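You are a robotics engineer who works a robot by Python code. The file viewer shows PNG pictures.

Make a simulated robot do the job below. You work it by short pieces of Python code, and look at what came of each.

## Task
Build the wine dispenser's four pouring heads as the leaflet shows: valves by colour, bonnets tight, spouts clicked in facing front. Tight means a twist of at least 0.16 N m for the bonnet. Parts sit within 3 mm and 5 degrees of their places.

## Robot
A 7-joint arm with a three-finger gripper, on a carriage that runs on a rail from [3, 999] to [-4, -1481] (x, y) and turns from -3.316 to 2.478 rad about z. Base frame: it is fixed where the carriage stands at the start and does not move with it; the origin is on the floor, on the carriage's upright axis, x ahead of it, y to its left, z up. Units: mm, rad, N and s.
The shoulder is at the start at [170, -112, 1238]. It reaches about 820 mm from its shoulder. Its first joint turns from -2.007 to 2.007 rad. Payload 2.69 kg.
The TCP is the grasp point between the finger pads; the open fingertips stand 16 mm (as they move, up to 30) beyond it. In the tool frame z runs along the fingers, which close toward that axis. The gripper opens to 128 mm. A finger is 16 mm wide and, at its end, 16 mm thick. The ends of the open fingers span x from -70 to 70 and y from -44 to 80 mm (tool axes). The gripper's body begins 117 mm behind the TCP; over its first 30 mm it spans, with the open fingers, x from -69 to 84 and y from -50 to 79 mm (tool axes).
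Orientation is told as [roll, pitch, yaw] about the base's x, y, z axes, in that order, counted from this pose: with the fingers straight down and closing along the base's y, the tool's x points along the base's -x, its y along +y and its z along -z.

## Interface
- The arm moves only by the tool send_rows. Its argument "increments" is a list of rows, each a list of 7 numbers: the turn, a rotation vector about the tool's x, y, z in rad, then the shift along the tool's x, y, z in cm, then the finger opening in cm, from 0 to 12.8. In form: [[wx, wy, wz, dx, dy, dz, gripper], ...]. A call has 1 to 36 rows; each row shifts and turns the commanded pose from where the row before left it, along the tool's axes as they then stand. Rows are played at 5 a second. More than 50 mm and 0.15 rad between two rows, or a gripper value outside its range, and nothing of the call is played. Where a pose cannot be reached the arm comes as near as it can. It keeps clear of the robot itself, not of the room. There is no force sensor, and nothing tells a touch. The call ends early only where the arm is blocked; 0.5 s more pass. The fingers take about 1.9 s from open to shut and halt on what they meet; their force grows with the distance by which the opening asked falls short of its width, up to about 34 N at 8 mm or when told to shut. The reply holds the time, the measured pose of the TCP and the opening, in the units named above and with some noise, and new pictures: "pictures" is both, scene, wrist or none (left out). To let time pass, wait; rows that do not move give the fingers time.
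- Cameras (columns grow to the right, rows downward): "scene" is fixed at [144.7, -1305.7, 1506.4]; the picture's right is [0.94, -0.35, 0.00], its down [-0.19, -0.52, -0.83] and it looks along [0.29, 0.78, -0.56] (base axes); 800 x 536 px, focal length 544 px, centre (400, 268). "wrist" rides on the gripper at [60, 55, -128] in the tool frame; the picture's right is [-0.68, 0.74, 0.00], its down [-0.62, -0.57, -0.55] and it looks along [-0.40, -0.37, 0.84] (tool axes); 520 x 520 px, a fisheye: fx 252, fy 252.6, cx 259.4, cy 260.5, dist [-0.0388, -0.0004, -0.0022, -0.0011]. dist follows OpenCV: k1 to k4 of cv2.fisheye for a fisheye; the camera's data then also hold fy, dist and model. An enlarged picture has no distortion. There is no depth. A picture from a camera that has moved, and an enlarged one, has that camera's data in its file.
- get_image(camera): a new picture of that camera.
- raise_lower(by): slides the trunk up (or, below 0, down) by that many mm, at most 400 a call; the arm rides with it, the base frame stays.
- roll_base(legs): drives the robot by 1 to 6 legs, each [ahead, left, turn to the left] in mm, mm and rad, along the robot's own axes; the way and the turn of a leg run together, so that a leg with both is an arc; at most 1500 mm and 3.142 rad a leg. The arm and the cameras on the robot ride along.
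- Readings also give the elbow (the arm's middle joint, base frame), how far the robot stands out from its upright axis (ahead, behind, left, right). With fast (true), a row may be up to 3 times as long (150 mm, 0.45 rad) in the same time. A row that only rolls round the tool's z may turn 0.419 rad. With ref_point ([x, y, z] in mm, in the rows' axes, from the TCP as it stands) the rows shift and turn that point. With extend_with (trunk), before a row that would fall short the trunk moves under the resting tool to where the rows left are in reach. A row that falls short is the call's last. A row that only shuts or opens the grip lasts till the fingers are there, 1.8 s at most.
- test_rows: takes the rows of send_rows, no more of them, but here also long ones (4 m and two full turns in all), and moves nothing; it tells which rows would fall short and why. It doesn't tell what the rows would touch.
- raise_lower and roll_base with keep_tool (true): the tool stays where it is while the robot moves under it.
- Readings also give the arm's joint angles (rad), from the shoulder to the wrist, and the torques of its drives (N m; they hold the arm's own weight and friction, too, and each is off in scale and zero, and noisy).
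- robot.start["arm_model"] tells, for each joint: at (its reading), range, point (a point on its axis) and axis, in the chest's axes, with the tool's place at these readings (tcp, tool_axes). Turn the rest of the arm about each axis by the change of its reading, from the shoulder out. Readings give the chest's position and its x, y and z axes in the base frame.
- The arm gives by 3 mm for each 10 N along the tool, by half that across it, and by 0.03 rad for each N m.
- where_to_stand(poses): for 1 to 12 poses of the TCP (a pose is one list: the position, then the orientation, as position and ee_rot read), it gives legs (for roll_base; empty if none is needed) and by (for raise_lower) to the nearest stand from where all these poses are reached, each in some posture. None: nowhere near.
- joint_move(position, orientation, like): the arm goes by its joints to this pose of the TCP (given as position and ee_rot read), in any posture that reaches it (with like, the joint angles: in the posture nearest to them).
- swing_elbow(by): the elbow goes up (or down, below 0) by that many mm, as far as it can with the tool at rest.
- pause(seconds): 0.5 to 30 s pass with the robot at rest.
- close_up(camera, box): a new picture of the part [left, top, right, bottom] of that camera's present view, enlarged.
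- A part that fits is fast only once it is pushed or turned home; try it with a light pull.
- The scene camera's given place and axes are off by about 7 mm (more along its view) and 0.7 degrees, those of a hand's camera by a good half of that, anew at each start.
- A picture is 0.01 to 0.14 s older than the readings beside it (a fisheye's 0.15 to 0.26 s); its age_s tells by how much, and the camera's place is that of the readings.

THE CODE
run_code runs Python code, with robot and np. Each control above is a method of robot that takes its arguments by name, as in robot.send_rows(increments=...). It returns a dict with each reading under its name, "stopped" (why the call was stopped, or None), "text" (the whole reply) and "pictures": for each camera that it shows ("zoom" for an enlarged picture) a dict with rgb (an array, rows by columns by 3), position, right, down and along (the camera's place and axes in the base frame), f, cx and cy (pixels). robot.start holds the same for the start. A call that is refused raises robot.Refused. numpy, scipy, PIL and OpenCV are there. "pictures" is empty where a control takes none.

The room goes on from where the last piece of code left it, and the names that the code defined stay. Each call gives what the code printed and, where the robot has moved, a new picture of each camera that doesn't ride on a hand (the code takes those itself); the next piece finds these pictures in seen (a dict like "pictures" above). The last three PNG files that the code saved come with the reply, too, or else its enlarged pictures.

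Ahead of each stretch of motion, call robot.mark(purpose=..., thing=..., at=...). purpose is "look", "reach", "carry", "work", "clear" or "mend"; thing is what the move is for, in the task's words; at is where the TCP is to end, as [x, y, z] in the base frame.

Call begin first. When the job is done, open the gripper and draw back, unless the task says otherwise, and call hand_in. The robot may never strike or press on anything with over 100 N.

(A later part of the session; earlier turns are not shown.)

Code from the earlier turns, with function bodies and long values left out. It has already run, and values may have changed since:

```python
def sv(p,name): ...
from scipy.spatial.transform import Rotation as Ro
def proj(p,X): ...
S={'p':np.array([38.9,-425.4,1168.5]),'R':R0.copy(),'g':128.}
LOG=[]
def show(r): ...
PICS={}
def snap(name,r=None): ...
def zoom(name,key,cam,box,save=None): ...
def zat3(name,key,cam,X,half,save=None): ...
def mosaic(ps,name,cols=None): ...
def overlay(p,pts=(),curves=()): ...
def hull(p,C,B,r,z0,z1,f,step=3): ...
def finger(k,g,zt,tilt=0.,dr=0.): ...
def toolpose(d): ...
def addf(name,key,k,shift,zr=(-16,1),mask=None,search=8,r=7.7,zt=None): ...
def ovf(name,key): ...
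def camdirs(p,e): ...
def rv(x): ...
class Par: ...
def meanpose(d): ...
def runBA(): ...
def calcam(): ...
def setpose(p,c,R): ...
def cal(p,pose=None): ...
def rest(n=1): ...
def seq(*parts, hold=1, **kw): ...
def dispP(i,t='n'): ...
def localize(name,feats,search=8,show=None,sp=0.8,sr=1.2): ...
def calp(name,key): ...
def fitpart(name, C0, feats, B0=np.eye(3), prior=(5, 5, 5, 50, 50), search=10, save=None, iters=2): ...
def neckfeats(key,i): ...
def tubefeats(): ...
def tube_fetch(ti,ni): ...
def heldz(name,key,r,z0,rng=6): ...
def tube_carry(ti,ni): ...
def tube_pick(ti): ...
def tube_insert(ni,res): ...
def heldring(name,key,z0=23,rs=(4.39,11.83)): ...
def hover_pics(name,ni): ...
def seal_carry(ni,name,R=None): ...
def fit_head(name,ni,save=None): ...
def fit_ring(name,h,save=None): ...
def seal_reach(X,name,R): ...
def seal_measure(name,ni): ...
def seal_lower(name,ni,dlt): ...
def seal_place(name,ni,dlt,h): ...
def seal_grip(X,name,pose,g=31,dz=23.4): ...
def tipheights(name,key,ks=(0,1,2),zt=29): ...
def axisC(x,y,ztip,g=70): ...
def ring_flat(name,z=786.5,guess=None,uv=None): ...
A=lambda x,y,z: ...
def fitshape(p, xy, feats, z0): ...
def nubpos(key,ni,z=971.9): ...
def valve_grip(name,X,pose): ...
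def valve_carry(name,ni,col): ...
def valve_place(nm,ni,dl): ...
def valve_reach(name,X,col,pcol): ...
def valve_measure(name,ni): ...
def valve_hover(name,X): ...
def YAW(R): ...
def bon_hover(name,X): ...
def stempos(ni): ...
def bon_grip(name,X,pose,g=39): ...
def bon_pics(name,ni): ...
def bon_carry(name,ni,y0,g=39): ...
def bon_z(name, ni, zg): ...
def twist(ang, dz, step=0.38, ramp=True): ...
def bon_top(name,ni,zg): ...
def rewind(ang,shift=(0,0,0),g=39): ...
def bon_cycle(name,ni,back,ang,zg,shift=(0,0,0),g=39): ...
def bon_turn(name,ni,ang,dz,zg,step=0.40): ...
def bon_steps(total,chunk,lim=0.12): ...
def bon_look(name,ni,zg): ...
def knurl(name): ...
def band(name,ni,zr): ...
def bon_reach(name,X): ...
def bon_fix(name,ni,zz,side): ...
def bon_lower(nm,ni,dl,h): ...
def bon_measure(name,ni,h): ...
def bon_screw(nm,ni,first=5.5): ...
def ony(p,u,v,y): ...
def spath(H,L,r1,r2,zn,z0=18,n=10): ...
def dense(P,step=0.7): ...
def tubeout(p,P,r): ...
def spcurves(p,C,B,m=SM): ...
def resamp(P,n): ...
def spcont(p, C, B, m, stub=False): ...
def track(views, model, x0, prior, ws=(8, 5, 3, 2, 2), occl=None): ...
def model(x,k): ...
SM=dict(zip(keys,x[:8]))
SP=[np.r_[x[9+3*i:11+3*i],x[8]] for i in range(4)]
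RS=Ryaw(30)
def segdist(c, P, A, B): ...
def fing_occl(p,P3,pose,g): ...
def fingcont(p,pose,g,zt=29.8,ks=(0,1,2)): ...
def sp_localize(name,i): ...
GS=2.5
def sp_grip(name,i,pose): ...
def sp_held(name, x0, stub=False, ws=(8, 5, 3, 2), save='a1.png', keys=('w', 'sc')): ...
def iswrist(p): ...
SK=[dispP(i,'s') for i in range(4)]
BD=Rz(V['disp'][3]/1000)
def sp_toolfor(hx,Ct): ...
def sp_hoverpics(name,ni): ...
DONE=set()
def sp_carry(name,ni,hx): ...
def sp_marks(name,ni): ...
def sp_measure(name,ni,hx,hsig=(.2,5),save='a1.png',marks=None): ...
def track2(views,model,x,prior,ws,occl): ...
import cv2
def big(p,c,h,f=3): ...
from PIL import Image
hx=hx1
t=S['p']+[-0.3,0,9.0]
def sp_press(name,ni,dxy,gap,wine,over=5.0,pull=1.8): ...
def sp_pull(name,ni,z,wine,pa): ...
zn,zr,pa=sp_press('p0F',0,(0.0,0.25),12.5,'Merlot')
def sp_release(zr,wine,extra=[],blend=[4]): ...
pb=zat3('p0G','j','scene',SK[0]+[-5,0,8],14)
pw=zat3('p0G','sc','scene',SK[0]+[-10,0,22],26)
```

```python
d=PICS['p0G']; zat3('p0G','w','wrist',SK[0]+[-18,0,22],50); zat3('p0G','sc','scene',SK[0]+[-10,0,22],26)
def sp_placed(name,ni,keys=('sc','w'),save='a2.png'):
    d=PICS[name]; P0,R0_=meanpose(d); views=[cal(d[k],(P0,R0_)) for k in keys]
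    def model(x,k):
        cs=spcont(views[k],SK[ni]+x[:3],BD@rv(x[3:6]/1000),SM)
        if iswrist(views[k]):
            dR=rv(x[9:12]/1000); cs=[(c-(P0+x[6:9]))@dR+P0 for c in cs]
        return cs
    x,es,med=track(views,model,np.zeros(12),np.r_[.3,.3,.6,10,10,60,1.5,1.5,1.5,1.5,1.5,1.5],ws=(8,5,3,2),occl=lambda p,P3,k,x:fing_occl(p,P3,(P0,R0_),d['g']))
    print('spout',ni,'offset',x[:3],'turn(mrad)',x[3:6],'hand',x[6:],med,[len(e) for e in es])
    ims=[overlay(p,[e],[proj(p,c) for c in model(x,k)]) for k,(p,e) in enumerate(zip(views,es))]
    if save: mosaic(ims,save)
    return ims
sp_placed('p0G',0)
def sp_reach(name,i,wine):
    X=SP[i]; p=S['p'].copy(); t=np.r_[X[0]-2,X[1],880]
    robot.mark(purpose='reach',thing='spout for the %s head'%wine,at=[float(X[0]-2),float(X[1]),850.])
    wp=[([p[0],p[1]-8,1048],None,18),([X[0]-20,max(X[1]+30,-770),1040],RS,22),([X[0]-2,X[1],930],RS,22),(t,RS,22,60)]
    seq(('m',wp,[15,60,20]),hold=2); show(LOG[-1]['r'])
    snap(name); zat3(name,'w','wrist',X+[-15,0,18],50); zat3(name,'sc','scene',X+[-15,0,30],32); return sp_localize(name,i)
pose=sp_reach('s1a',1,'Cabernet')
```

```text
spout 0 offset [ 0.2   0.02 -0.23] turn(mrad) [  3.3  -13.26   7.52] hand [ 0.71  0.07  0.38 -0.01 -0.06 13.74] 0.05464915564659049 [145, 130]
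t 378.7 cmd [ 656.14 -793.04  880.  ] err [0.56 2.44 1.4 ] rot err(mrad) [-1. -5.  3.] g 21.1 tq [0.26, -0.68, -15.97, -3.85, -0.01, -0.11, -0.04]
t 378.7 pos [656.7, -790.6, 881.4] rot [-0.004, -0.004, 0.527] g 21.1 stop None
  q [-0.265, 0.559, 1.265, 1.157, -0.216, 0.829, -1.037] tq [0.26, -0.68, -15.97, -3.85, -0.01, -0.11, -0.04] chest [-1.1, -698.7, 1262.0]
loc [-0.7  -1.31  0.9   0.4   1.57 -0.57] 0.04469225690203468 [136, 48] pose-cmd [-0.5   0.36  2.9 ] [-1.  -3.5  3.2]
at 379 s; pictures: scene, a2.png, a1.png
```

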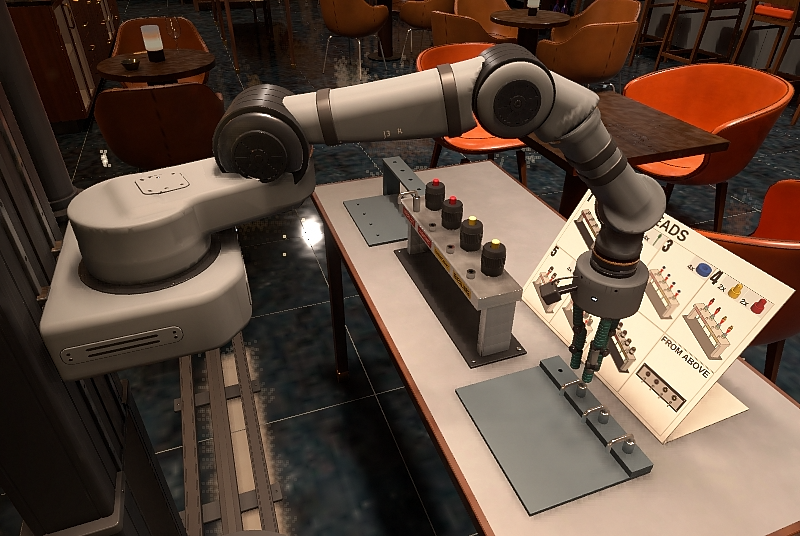

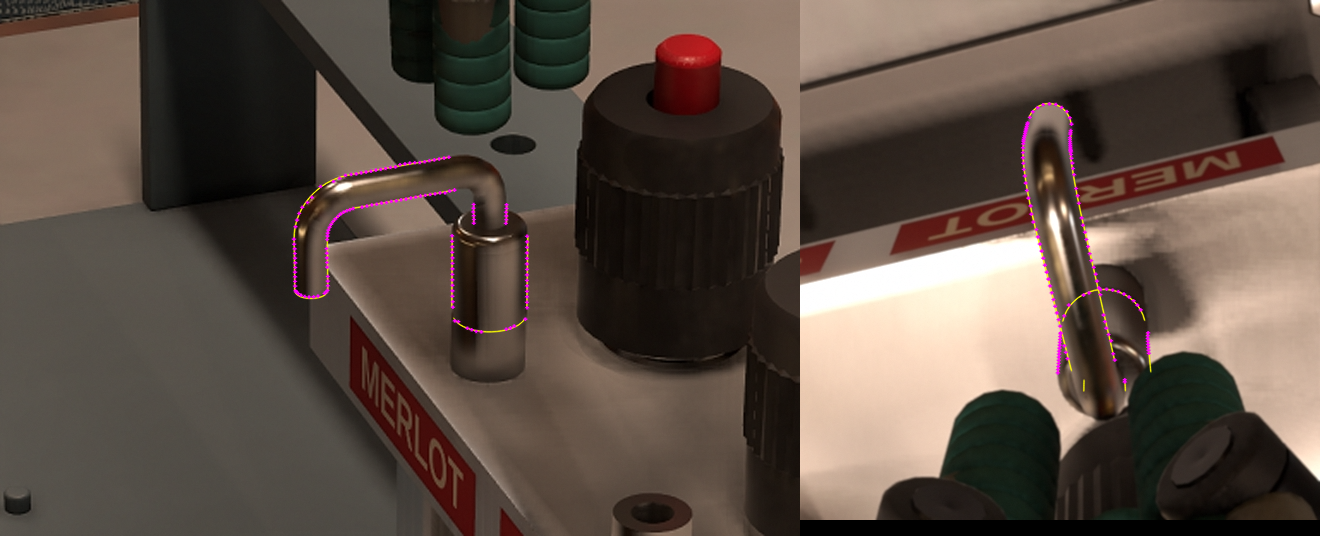

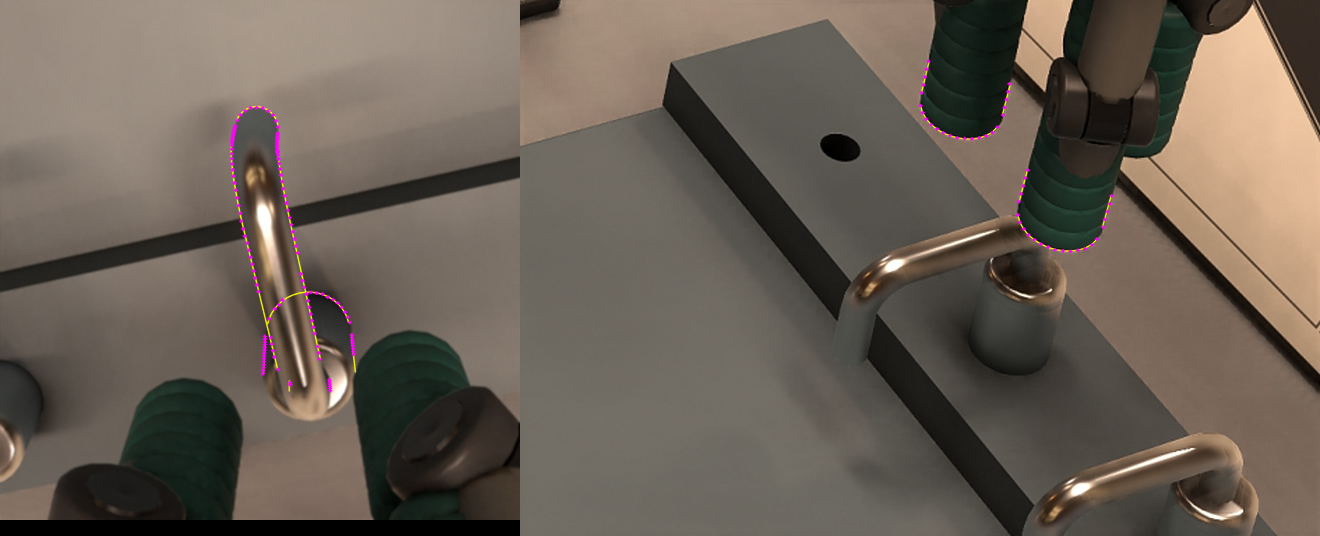

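```python
def sp_take(n,i,pose,wine):
    X=SP[i]
    robot.mark(purpose='reach',thing='spout for the %s head'%wine,at=[float(X[0]-2),float(X[1]),850.])
    d=sp_grip(n+'b',i,pose); show(LOG[-1]['r'])
    assert 7.5<d['g']<10.5
    t=S['p']+[0,0,40]
    robot.mark(purpose='carry',thing='spout for the %s head'%wine,at=[float(SK[i][0]-2),float(SK[i][1]),992.])
    seq(('m',[(S['p']+[0,0,14],None,GS,25),(t,None,GS,60)],3),hold=2); show(LOG[-1]['r'])
    snap(n+'c'); zoom(n+'c','w','wrist',[205,150,325,270]); zat3(n+'c','sc','scene',X+[-15,0,52],28)
    return sp_held(n+'c',np.array([-0.5,-0.2,51.0,4,22,8.]),stub=True)
hx,C,B=sp_take('s1',1,pose,'Cabernet')
```

```text
t 380.9 cmd [ 656.47 -793.37  847.4 ] err [0.33 0.57 3.  ] rot err(mrad) [-1. -5.  3.] g 9.3 tq [-0.3, -0.08, -14.53, -1.97, 0.03, 0.33, -0.05]
t 380.9 pos [656.8, -792.8, 850.4] rot [-0.004, -0.004, 0.527] g 9.3 stop None
  q [-0.239, 0.525, 1.36, 1.089, -0.208, 0.801, -1.023] tq [-0.3, -0.08, -14.53, -1.97, 0.03, 0.33, -0.05] chest [-1.1, -698.9, 1262.1]
t 382.2 cmd [ 656.47 -793.37  887.4 ] err [1.43 1.07 3.3 ] rot err(mrad) [-3. -2.  2.] g 9.3 tq [0.49, -0.99, -16.03, -4.12, 0.06, -0.01, -0.09]
t 382.2 pos [657.9, -792.3, 890.7] rot [-0.003, 0.0, 0.526] g 9.3 stop None
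  q [-0.25, 0.539, 1.25, 1.159, -0.223, 0.85, -1.038] tq [0.49, -0.99, -16.03, -4.12, 0.06, -0.01, -0.09] chest [-0.9, -698.9, 1262.0]
in hand [-0.5  -0.73 53.   -6.08 -5.23  9.21] hand [ 0.94 -0.23  1.15 -0.02 20.46  0.17] res 0.078 [94, 160] | spout [ 657.78 -793.09  837.4 ] turn(mrad) [-8. 14. 13.]
at 382 s; pictures: scene, a2.png, a1.png
```

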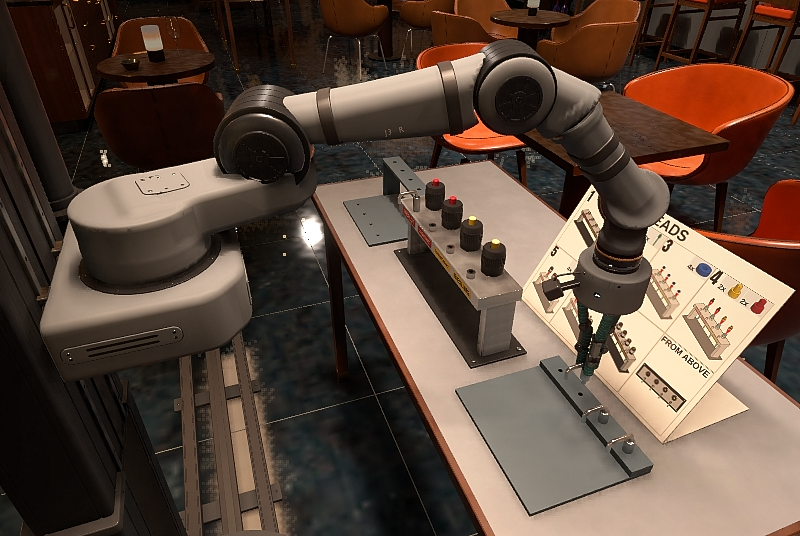

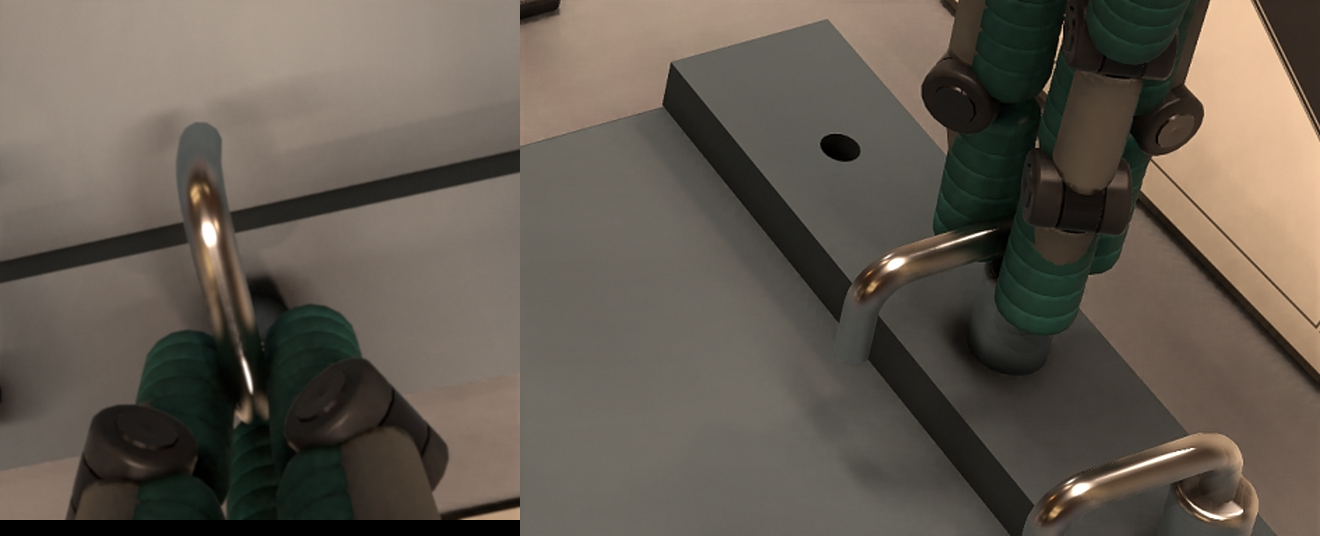

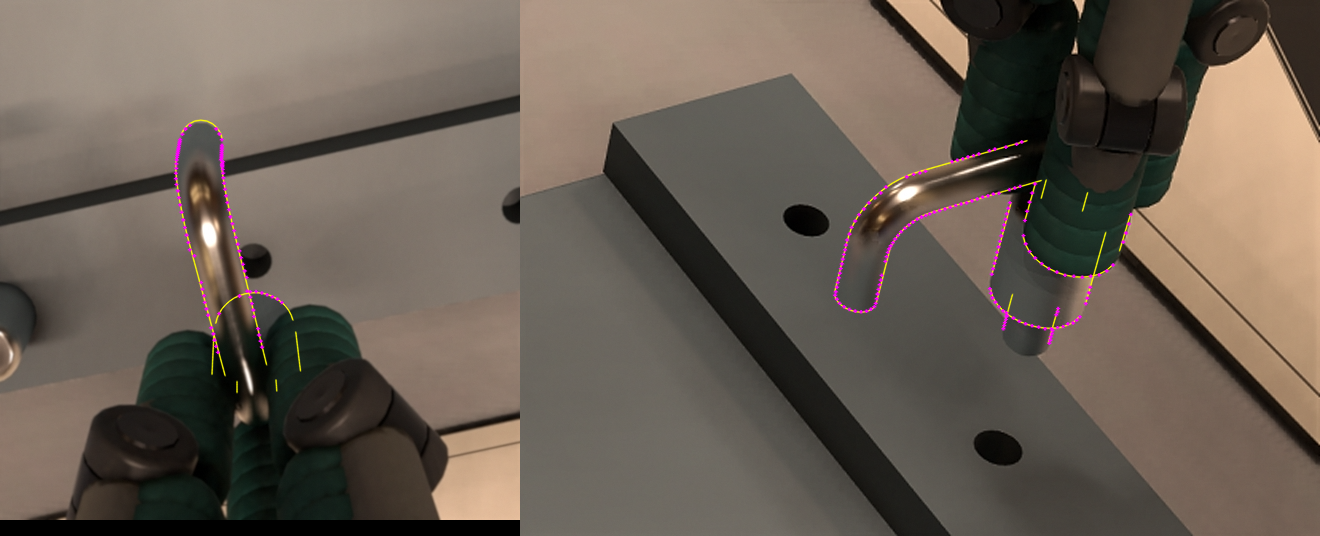

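```python
def crop(p,b,f=3): 
    im=p['rgb'][b[1]:b[3],b[0]:b[2]]; im=np.clip((im/255.)**0.7*255*1.1,0,255).astype(np.uint8); return cv2.resize(im,None,fx=f,fy=f,interpolation=cv2.INTER_CUBIC)
b=(280,140,550,400)
A=[crop(PICS[n]['sc'],b,2) for n in ('p0s','p0y','p0G')]
G=[cv2.cvtColor(a,cv2.COLOR_RGB2GRAY) for a in A]
top=np.hstack(A); bot=np.hstack([np.dstack([G[0],G[2],G[2]]),np.dstack([G[1],G[2],G[2]]),np.dstack([G[0],G[1],G[1]])])
Image.fromarray(np.vstack([top,bot])).save('a1.png')
print([k for k in PICS if k[:2] in('s0','p0','s1')])
names=[k for k in PICS if k[:2] in('s0','p0','s1') and 'w' in PICS[k] and PICS[k]['g']<11]
print(names)
sel=[names[0],names[1],'p0q','p0y','p0E','s1b','s1c']
Image.fromarray(np.hstack([crop(PICS[n]['w'],(160,105,260,260),3) for n in sel])).save('a2.png'); print(sel)
```

```text
['s1h', 's1g', 's1p', 's1q', 's1s', 's0h', 's0g', 's0p', 's0s', 'p0h', 'p0g', 'p0l', 'p0p', 'p0q', 'p0r', 'p0s', 'p0t', 'p0u', 'p0v', 'p0w', 'p0x', 'p0y', 'p0z', 'p0A', 'p0B', 'p0C', 'p0D', 'p0E', 'p0Fa', 'p0Fb', 'p0G', 's1a', 's1b', 's1c']
['p0g', 'p0l', 'p0p', 'p0q', 'p0r', 'p0s', 'p0w', 'p0x', 'p0y', 'p0E', 's1b', 's1c']
['p0g', 'p0l', 'p0q', 'p0y', 'p0E', 's1b', 's1c']
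at 382 s; pictures: a1.png
```

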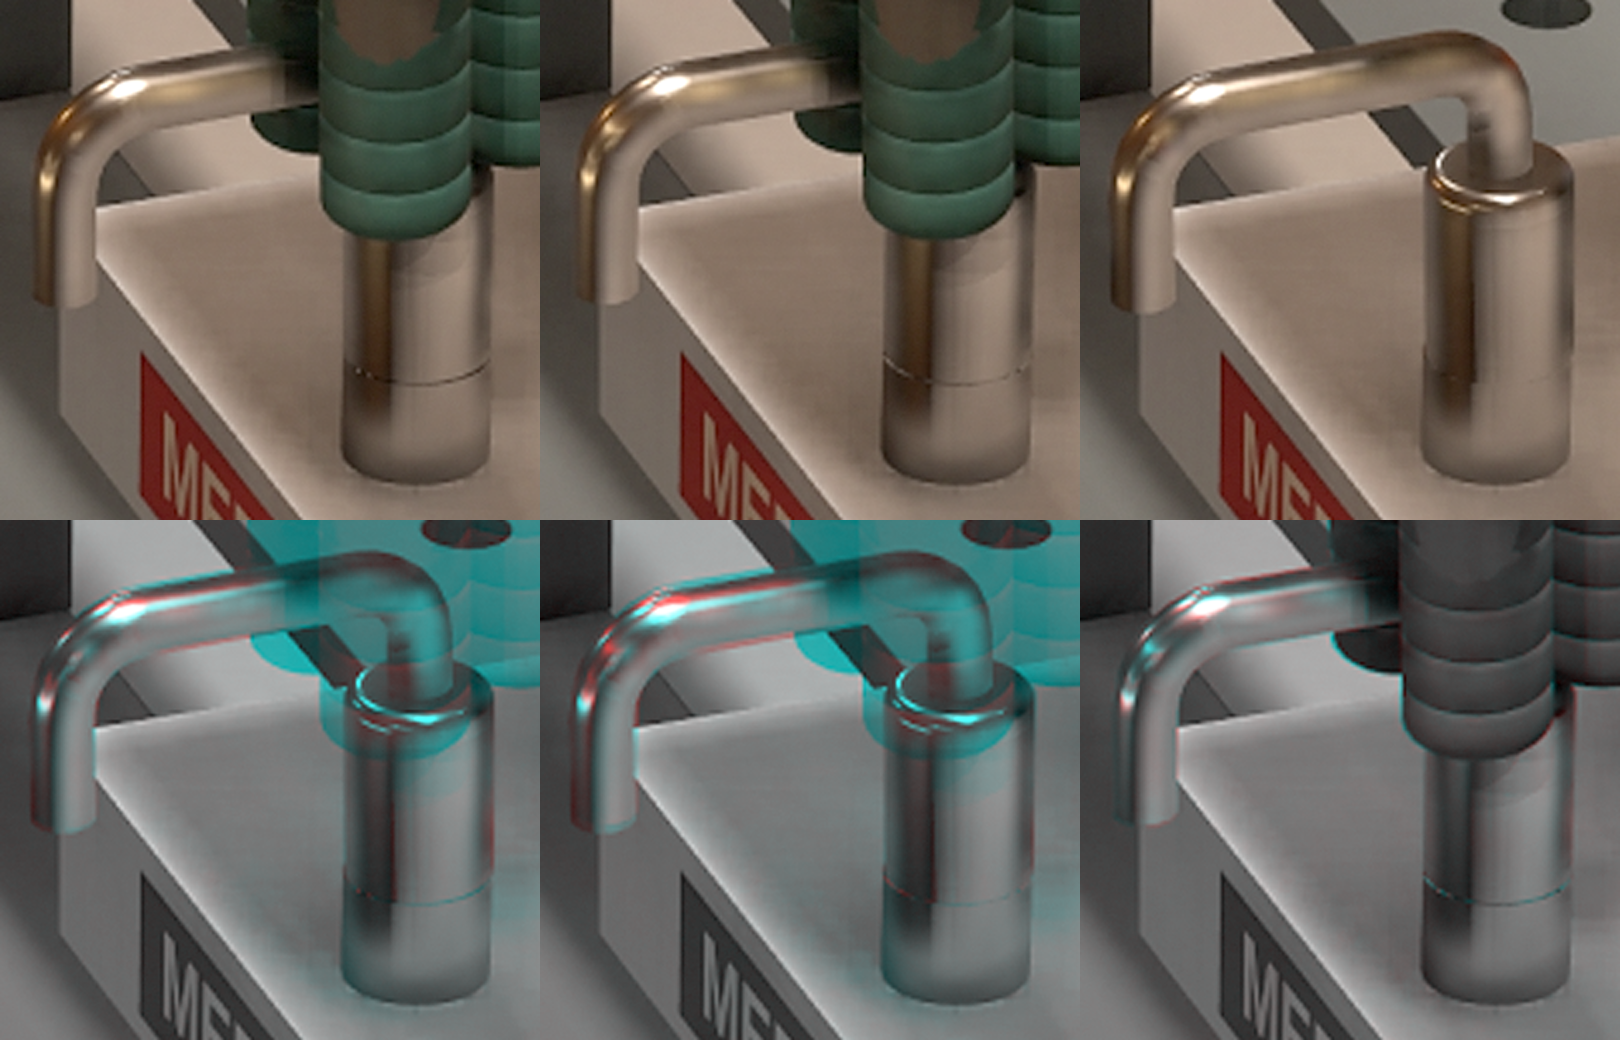

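```python
sel=['p0g','p0l','p0q','p0y','p0E','s1b','s1c']
ims=[crop(PICS[n]['w'],(165,105,295,440),2) for n in sel]
im=np.hstack(ims).copy()
for y in (34,634): im[y,:]=(0,255,0)
for k in range(len(sel)): im[:,k*260+72]=(0,255,0)
Image.fromarray(im).save('a1.png')
for n in sel: print(n,PICS[n]['g'],PICS[n]['w']['f'],PICS[n]['w']['cx'],PICS[n]['w']['cy'])
```

```text
p0g 9.0 986.9 234.4 480.6
p0l 9.0 986.9 234.4 480.6
p0q 9.0 986.9 234.4 480.6
p0y 9.0 986.9 234.4 480.6
p0E 9.0 986.9 234.4 480.6
s1b 9.3 986.9 234.4 480.6
s1c 9.3 986.9 234.4 480.6
at 382 s; pictures: a1.png
```

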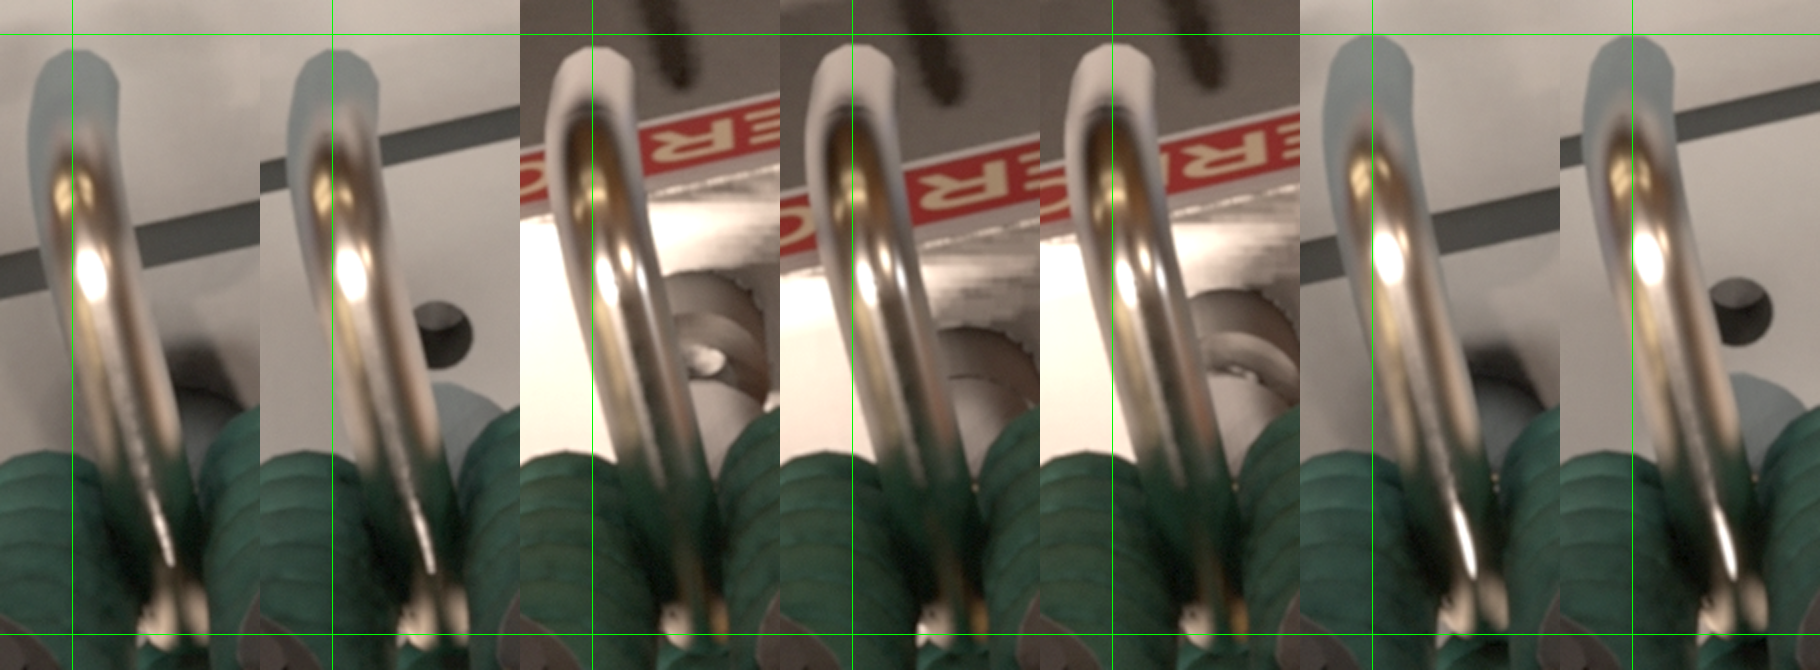

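```python
def sp_held2(name,x0,save='a1.png',keys=('w','sc')):
    d=PICS[name]; P0,R0_=meanpose(d); views=[cal(d[k],(P0,R0_)) for k in keys]; Bt=RS.T; x00=np.r_[x0,np.zeros(6)]
    def poses(x):
        dR=rv(x[9:12]/1000); P_=P0+x[6:9]; R_=dR@R0_
        return P_,R_,dR,P_+R_@x[:3],R_@Bt@rv(x[3:6]/1000)
    def model(dx,k):
        x=x00+dx; P_,R_,dR,C,B=poses(x)
        if iswrist(views[k]): return spcont(views[k],P0+R0_@x[:3],R0_@Bt@rv(x[3:6]/1000),SM)
        return spcont(views[k],C,B,SM,True)+fingcont(views[k],(P_,R_),d['g'],29.6,ks=(1,))
    def occ(p,P3,k,x):
        o=fing_occl(p,P3,(P0,R0_),d['g'])
        if not iswrist(p): o[-24:]=False
        return o
    dx,es,med=track2(views,model,np.zeros(12),np.r_[1.5,1.5,1.5,30,30,30,[1.]*3,[1.]*3],(8,5,3,2),occ); x=x00+dx
    P_,R_,dR,C,B=poses(x); print('in hand',x[:6],'hand',x[6:],'res',round(med,3),[len(e) for e in es],'| spout',C,'turn(mrad)',(Ro.from_matrix(B).as_rotvec()*1000).round(0))
    if save: mosaic([overlay(p,[e],[proj(p,c) for c in model(dx,k)]) for k,(p,e) in enumerate(zip(views,es))],save)
    return x[:6],C,B
x0=np.array([-0.5,-0.2,52.0,0,12,8.])
sp_held2('p0l',x0,None); hx,C,B=sp_held2('s1c',x0)
b=(290,190,600,400)
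def dif(a,c):
    A=[cv2.cvtColor(crop(PICS[n]['sc'],b,3),cv2.COLOR_RGB2GRAY) for n in (a,c)]; return np.dstack([A[0],A[1],A[1]])
Image.fromarray(np.hstack([dif('p0h','p0g'),dif('s1a','s1b')])).save('a2.png')
```

```text
in hand [-0.95 -0.66 52.29  4.19 15.72  4.62] hand [1.34 0.15 1.03 0.03 0.18 0.04] res 0.073 [85, 158] | spout [ 657.01 -731.66  837.62] turn(mrad) [-0. 17.  9.]
in hand [-0.08 -0.46 53.11 -5.47 13.2   8.41] hand [ 0.72  0.06  0.89 -0.03  0.2   0.16] res 0.076 [89, 157] | spout [ 658.13 -792.78  837.03] turn(mrad) [-8. 12. 12.]
at 382 s; pictures: a1.png, a2.png
```

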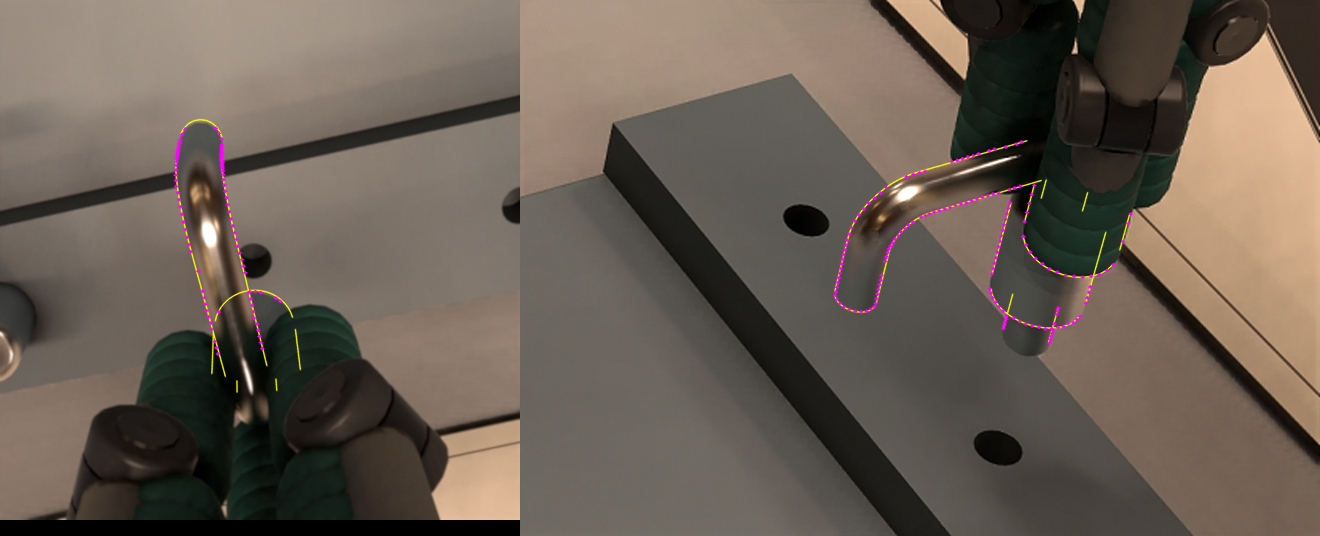

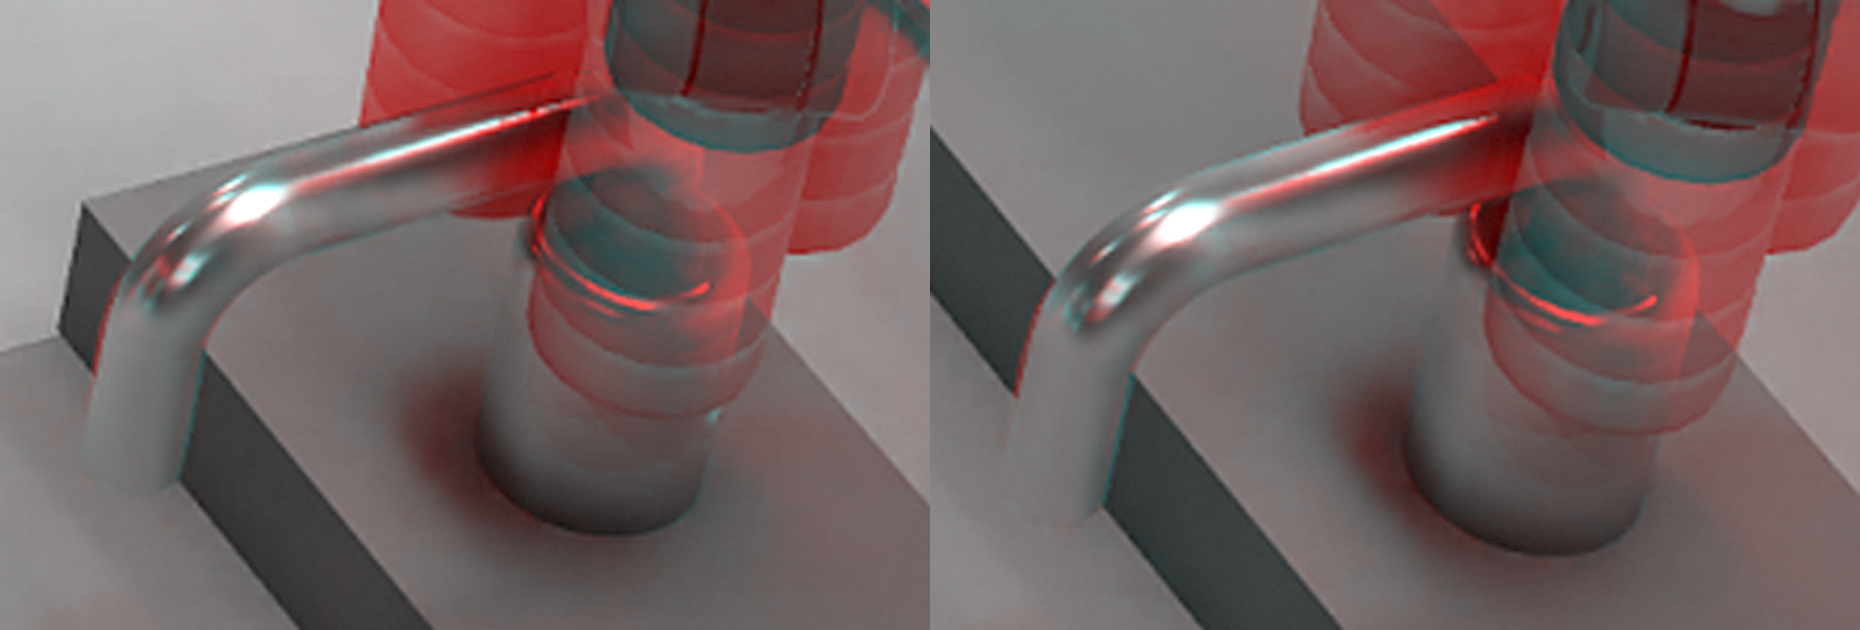

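```python
def sp_carry2(name,ni,hx,wine,off,gap=16.5):
    p=S['p'].copy(); t,R=sp_toolfor(hx,SK[ni]+[-0.4,0,gap]); R=rv(np.array([0.002,0.002,-0.006]))@R; t=t-np.array(off)
    robot.mark(purpose='carry',thing='spout for the %s head'%wine,at=[float(v) for v in t])
    wp=[([p[0],p[1],925],None,GS),([548,max(min(-690,t[1]-100),p[1]+30),1042],None,GS),([t[0]-2,t[1]-14,1040],R,GS),(t+[-0.5,0,12],R,GS,40),(t,R,GS,18)]
    seq(('m',wp,[25,45,10,4]),hold=3); show(LOG[-1]['r']); sp_hoverpics(name,ni)
    return sp_measure(name,ni,hx,hsig=(.6,10))
hx=np.array([0.3,0.1,51.2,-3,28,11.])
hx1,C,B=sp_carry2('p1a',1,hx,'Cabernet',(-1.3,1.9,-0.3))
```

```text
t 385.9 cmd [ 545.91 -399.11 1009.  ] err [-0.41  0.81  1.5 ] rot err(mrad) [-7. -5.  6.] g 9.3 tq [0.11, -0.32, -14.68, -3.72, 0.18, -0.22, -0.14]
t 385.9 pos [545.5, -398.3, 1010.5] rot [-0.017, -0.026, 0.511] g 9.3 stop None
  q [-0.935, 0.511, 0.82, 1.541, -0.25, 0.876, -0.304] tq [0.11, -0.32, -14.68, -3.72, 0.18, -0.22, -0.14] chest [-0.5, -697.0, 1260.9]
 stage 0 hand [ 0.41  0.89 -1.19  1.3  -0.57  1.66] in hand [ 0.3  0.1 51.2 -3.  28.  11. ] res 0.04 [33, 76, 28, 80, 11] tip-socket [ 0.78 -0.3   5.85]
 stage 1 hand [ 0.49  0.87 -1.25  1.1  -0.45  1.29] in hand [-0.23 -0.17 50.91 -8.72 10.18 14.36] res 0.047 [26, 74, 27, 80, 136, 85] tip-socket [ 1.63 -0.37  6.1 ]
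bottom - socket [ 1.41 -0.26 17.27] turn(mrad) [-10. -20.   5.] pose-cmd [-0.19  1.8   0.16]
at 386 s; pictures: scene, a1.png
```

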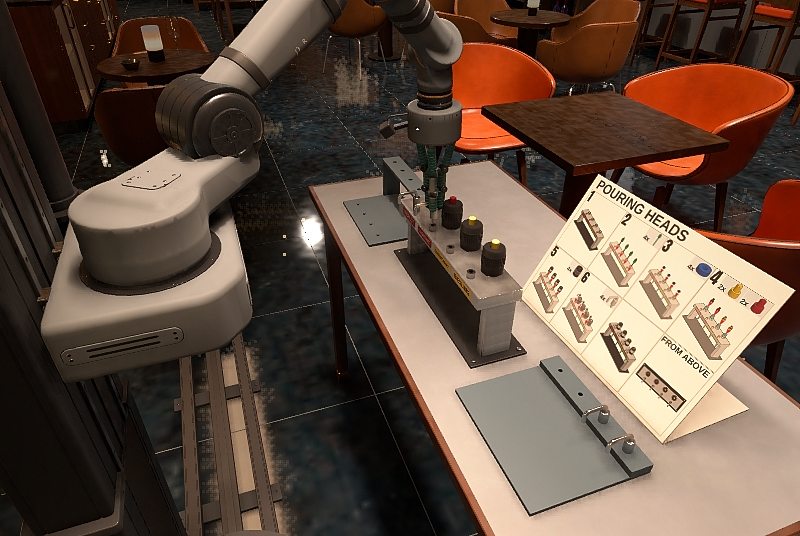

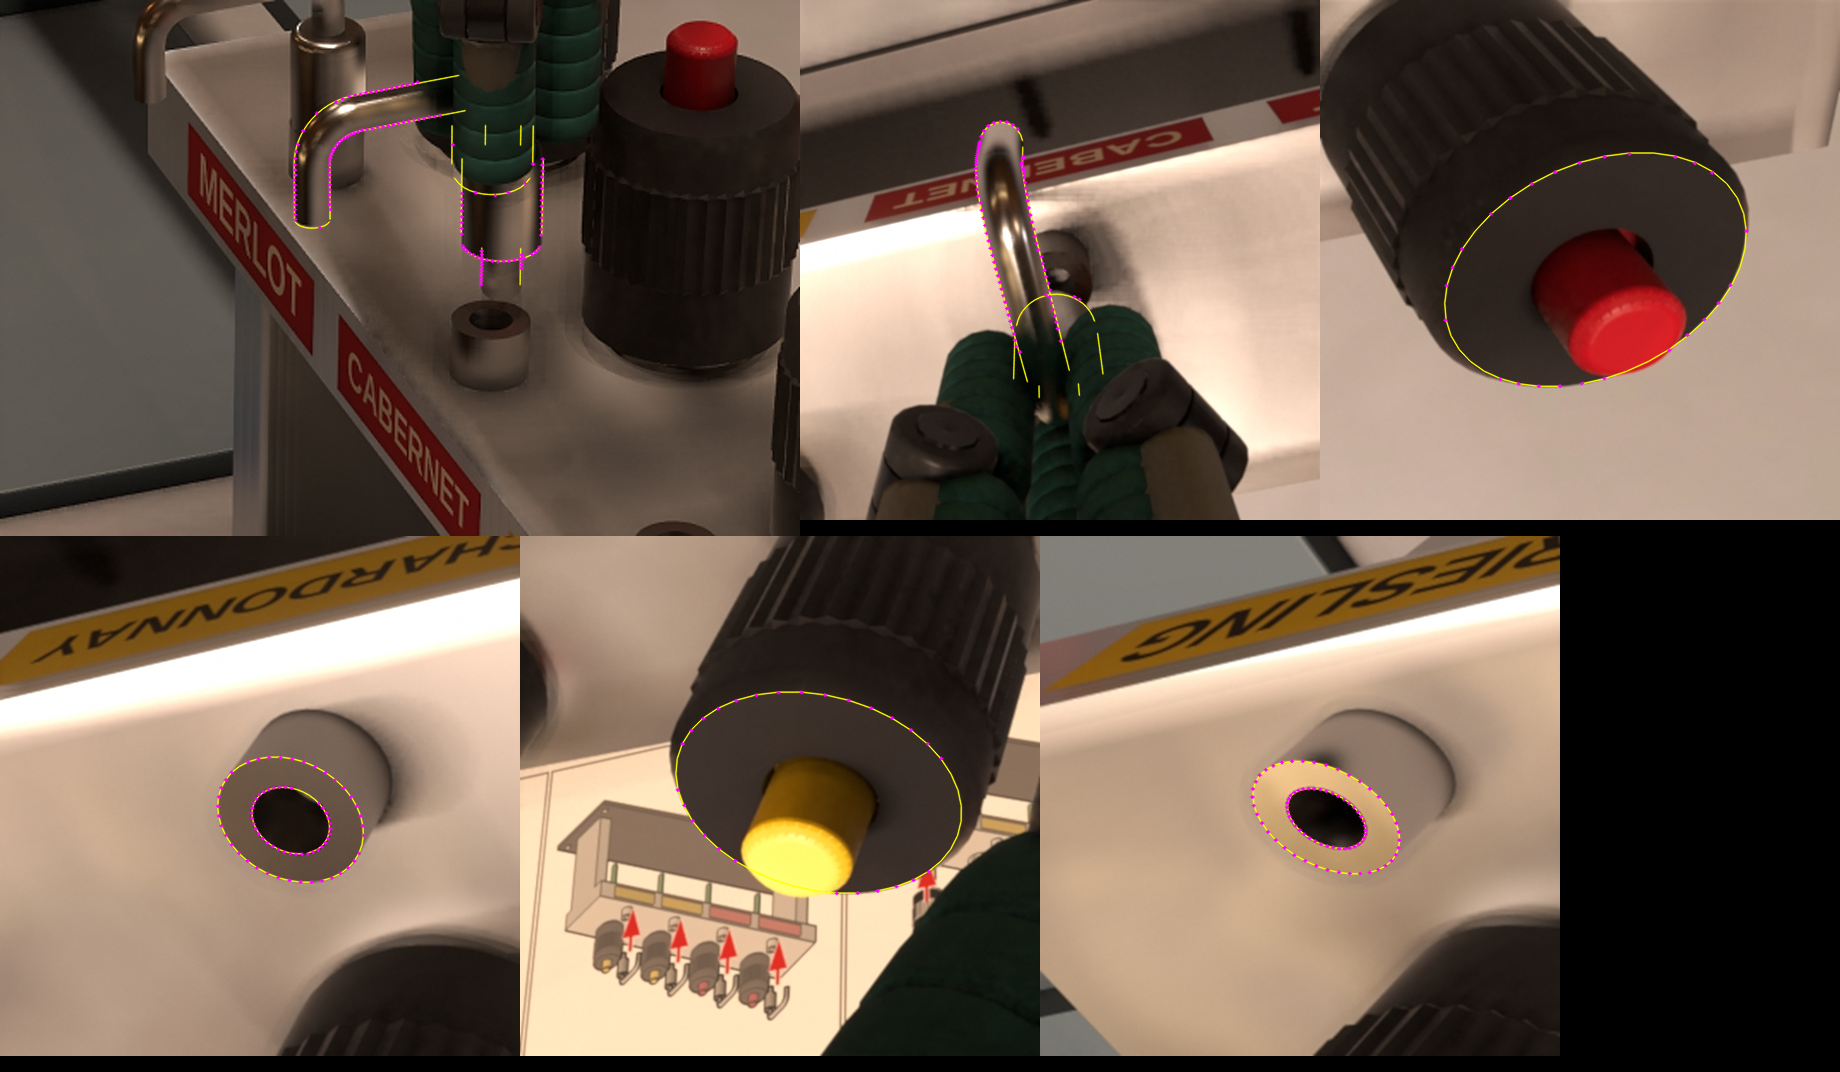

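```python
def sp_enter(name,ni,hx,C,B,wine,depth=4.5):
    tip=C-B[:,2]*SM['ls']-SK[ni]; p=S['p'].copy(); q=p+[0.1-tip[0],-tip[1],0]; t=q+[0,0,-tip[2]-depth]
    e0=LOG[-1]['r']['position'][2]-p[2]
    robot.mark(purpose='carry',thing='spout for the %s head'%wine,at=[float(v) for v in t])
    seq(('m',[(q+[0,0,-max(tip[2]-2.5,0.5)],None,GS,10),(t,None,GS,12)],1),hold=2); r=LOG[-1]['r']; show(r)
    sp_hoverpics(name,ni); hx,C,B=sp_measure(name,ni,hx,hsig=(.4,8),save='a2.png'); 
    return hx,C,B,e0,r['position'][2]-t[2]
hx,C,B,e0,e1=sp_enter('p1b',1,hx1,C,B,'Cabernet'); g=C-SK[1]; print(e0,e1,g)
if g[2]<8.2 and np.linalg.norm(g[:2])<1.1:
    zn,zr,pa=sp_press('p1c',1,(0.1-g[0]*0.7,-g[1]*0.7),g[2],'Cabernet'); print(zn,zr)
    zp=min(zn+2.0,zr+1.8); sp_pull('p1c',1,zp,'Cabernet',pa)
```

```text
t 386.8 cmd [ 544.38 -398.74  998.4 ] err [-0.48  1.14  1.1 ] rot err(mrad) [-7. -5.  7.] g 9.3 tq [-0.36, -0.12, -14.4, -3.66, 0.18, -0.22, -0.05]
t 386.8 pos [543.9, -397.6, 999.5] rot [-0.017, -0.026, 0.512] g 9.3 stop None
  q [-0.939, 0.515, 0.841, 1.55, -0.241, 0.843, -0.293] tq [-0.36, -0.12, -14.4, -3.66, 0.18, -0.22, -0.05] chest [-0.6, -697.0, 1260.9]
 stage 0 hand [ 0.68 -0.05 -0.12  1.03 -0.12  0.24] in hand [-0.23 -0.17 50.91 -8.72 10.18 14.36] res 0.038 [32, 79, 29, 80, 16] tip-socket [ 0.17 -0.16 -3.97]
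 stage 1 hand [ 0.67 -0.05 -0.1   1.05 -0.07  0.25] in hand [-0.16 -0.1  50.77 -7.87 10.82 14.19] res 0.041 [33, 79, 28, 80, 140, 79] tip-socket [ 0.06 -0.12 -3.82]
bottom - socket [-0.16 -0.02  7.35] turn(mrad) [ -8. -20.   6.] pose-cmd [-0.16  1.63  0.7 ]
1.4985505472809564 1.0973299045990643 [-0.16 -0.02  7.35]
t 387.8 cmd [ 544.59 -398.73  986.05] err [1.11 2.63 5.95] rot err(mrad) [-3. -5. 10.] g 9.3 tq [-0.42, -0.12, -9.65, -1.06, 0.15, 0.23, -0.1]
t 387.8 pos [545.7, -396.1, 992.0] rot [-0.014, -0.028, 0.515] g 9.3 stop None
  q [-0.941, 0.517, 0.86, 1.55, -0.23, 0.815, -0.288] tq [-0.42, -0.12, -9.65, -1.06, 0.15, 0.23, -0.1] chest [-2.2, -698.3, 1261.1]
991.051147852231 992.0
t 388.9 cmd [ 544.59 -398.73  993.05] err [ 1.51  1.13 -1.85] rot err(mrad) [-6. -4. 10.] g 9.3 tq [-0.95, -1.35, -14.52, -3.42, 0.44, 0.47, -0.1]
t 388.9 pos [546.1, -397.6, 991.2] rot [-0.016, -0.026, 0.515] g 9.3 stop None
  q [-0.941, 0.517, 0.857, 1.552, -0.236, 0.819, -0.286] tq [-0.95, -1.35, -14.52, -3.42, 0.44, 0.47, -0.1] chest [-0.4, -698.5, 1261.4]
at 389 s; pictures: scene, a2.png, a1.png
```

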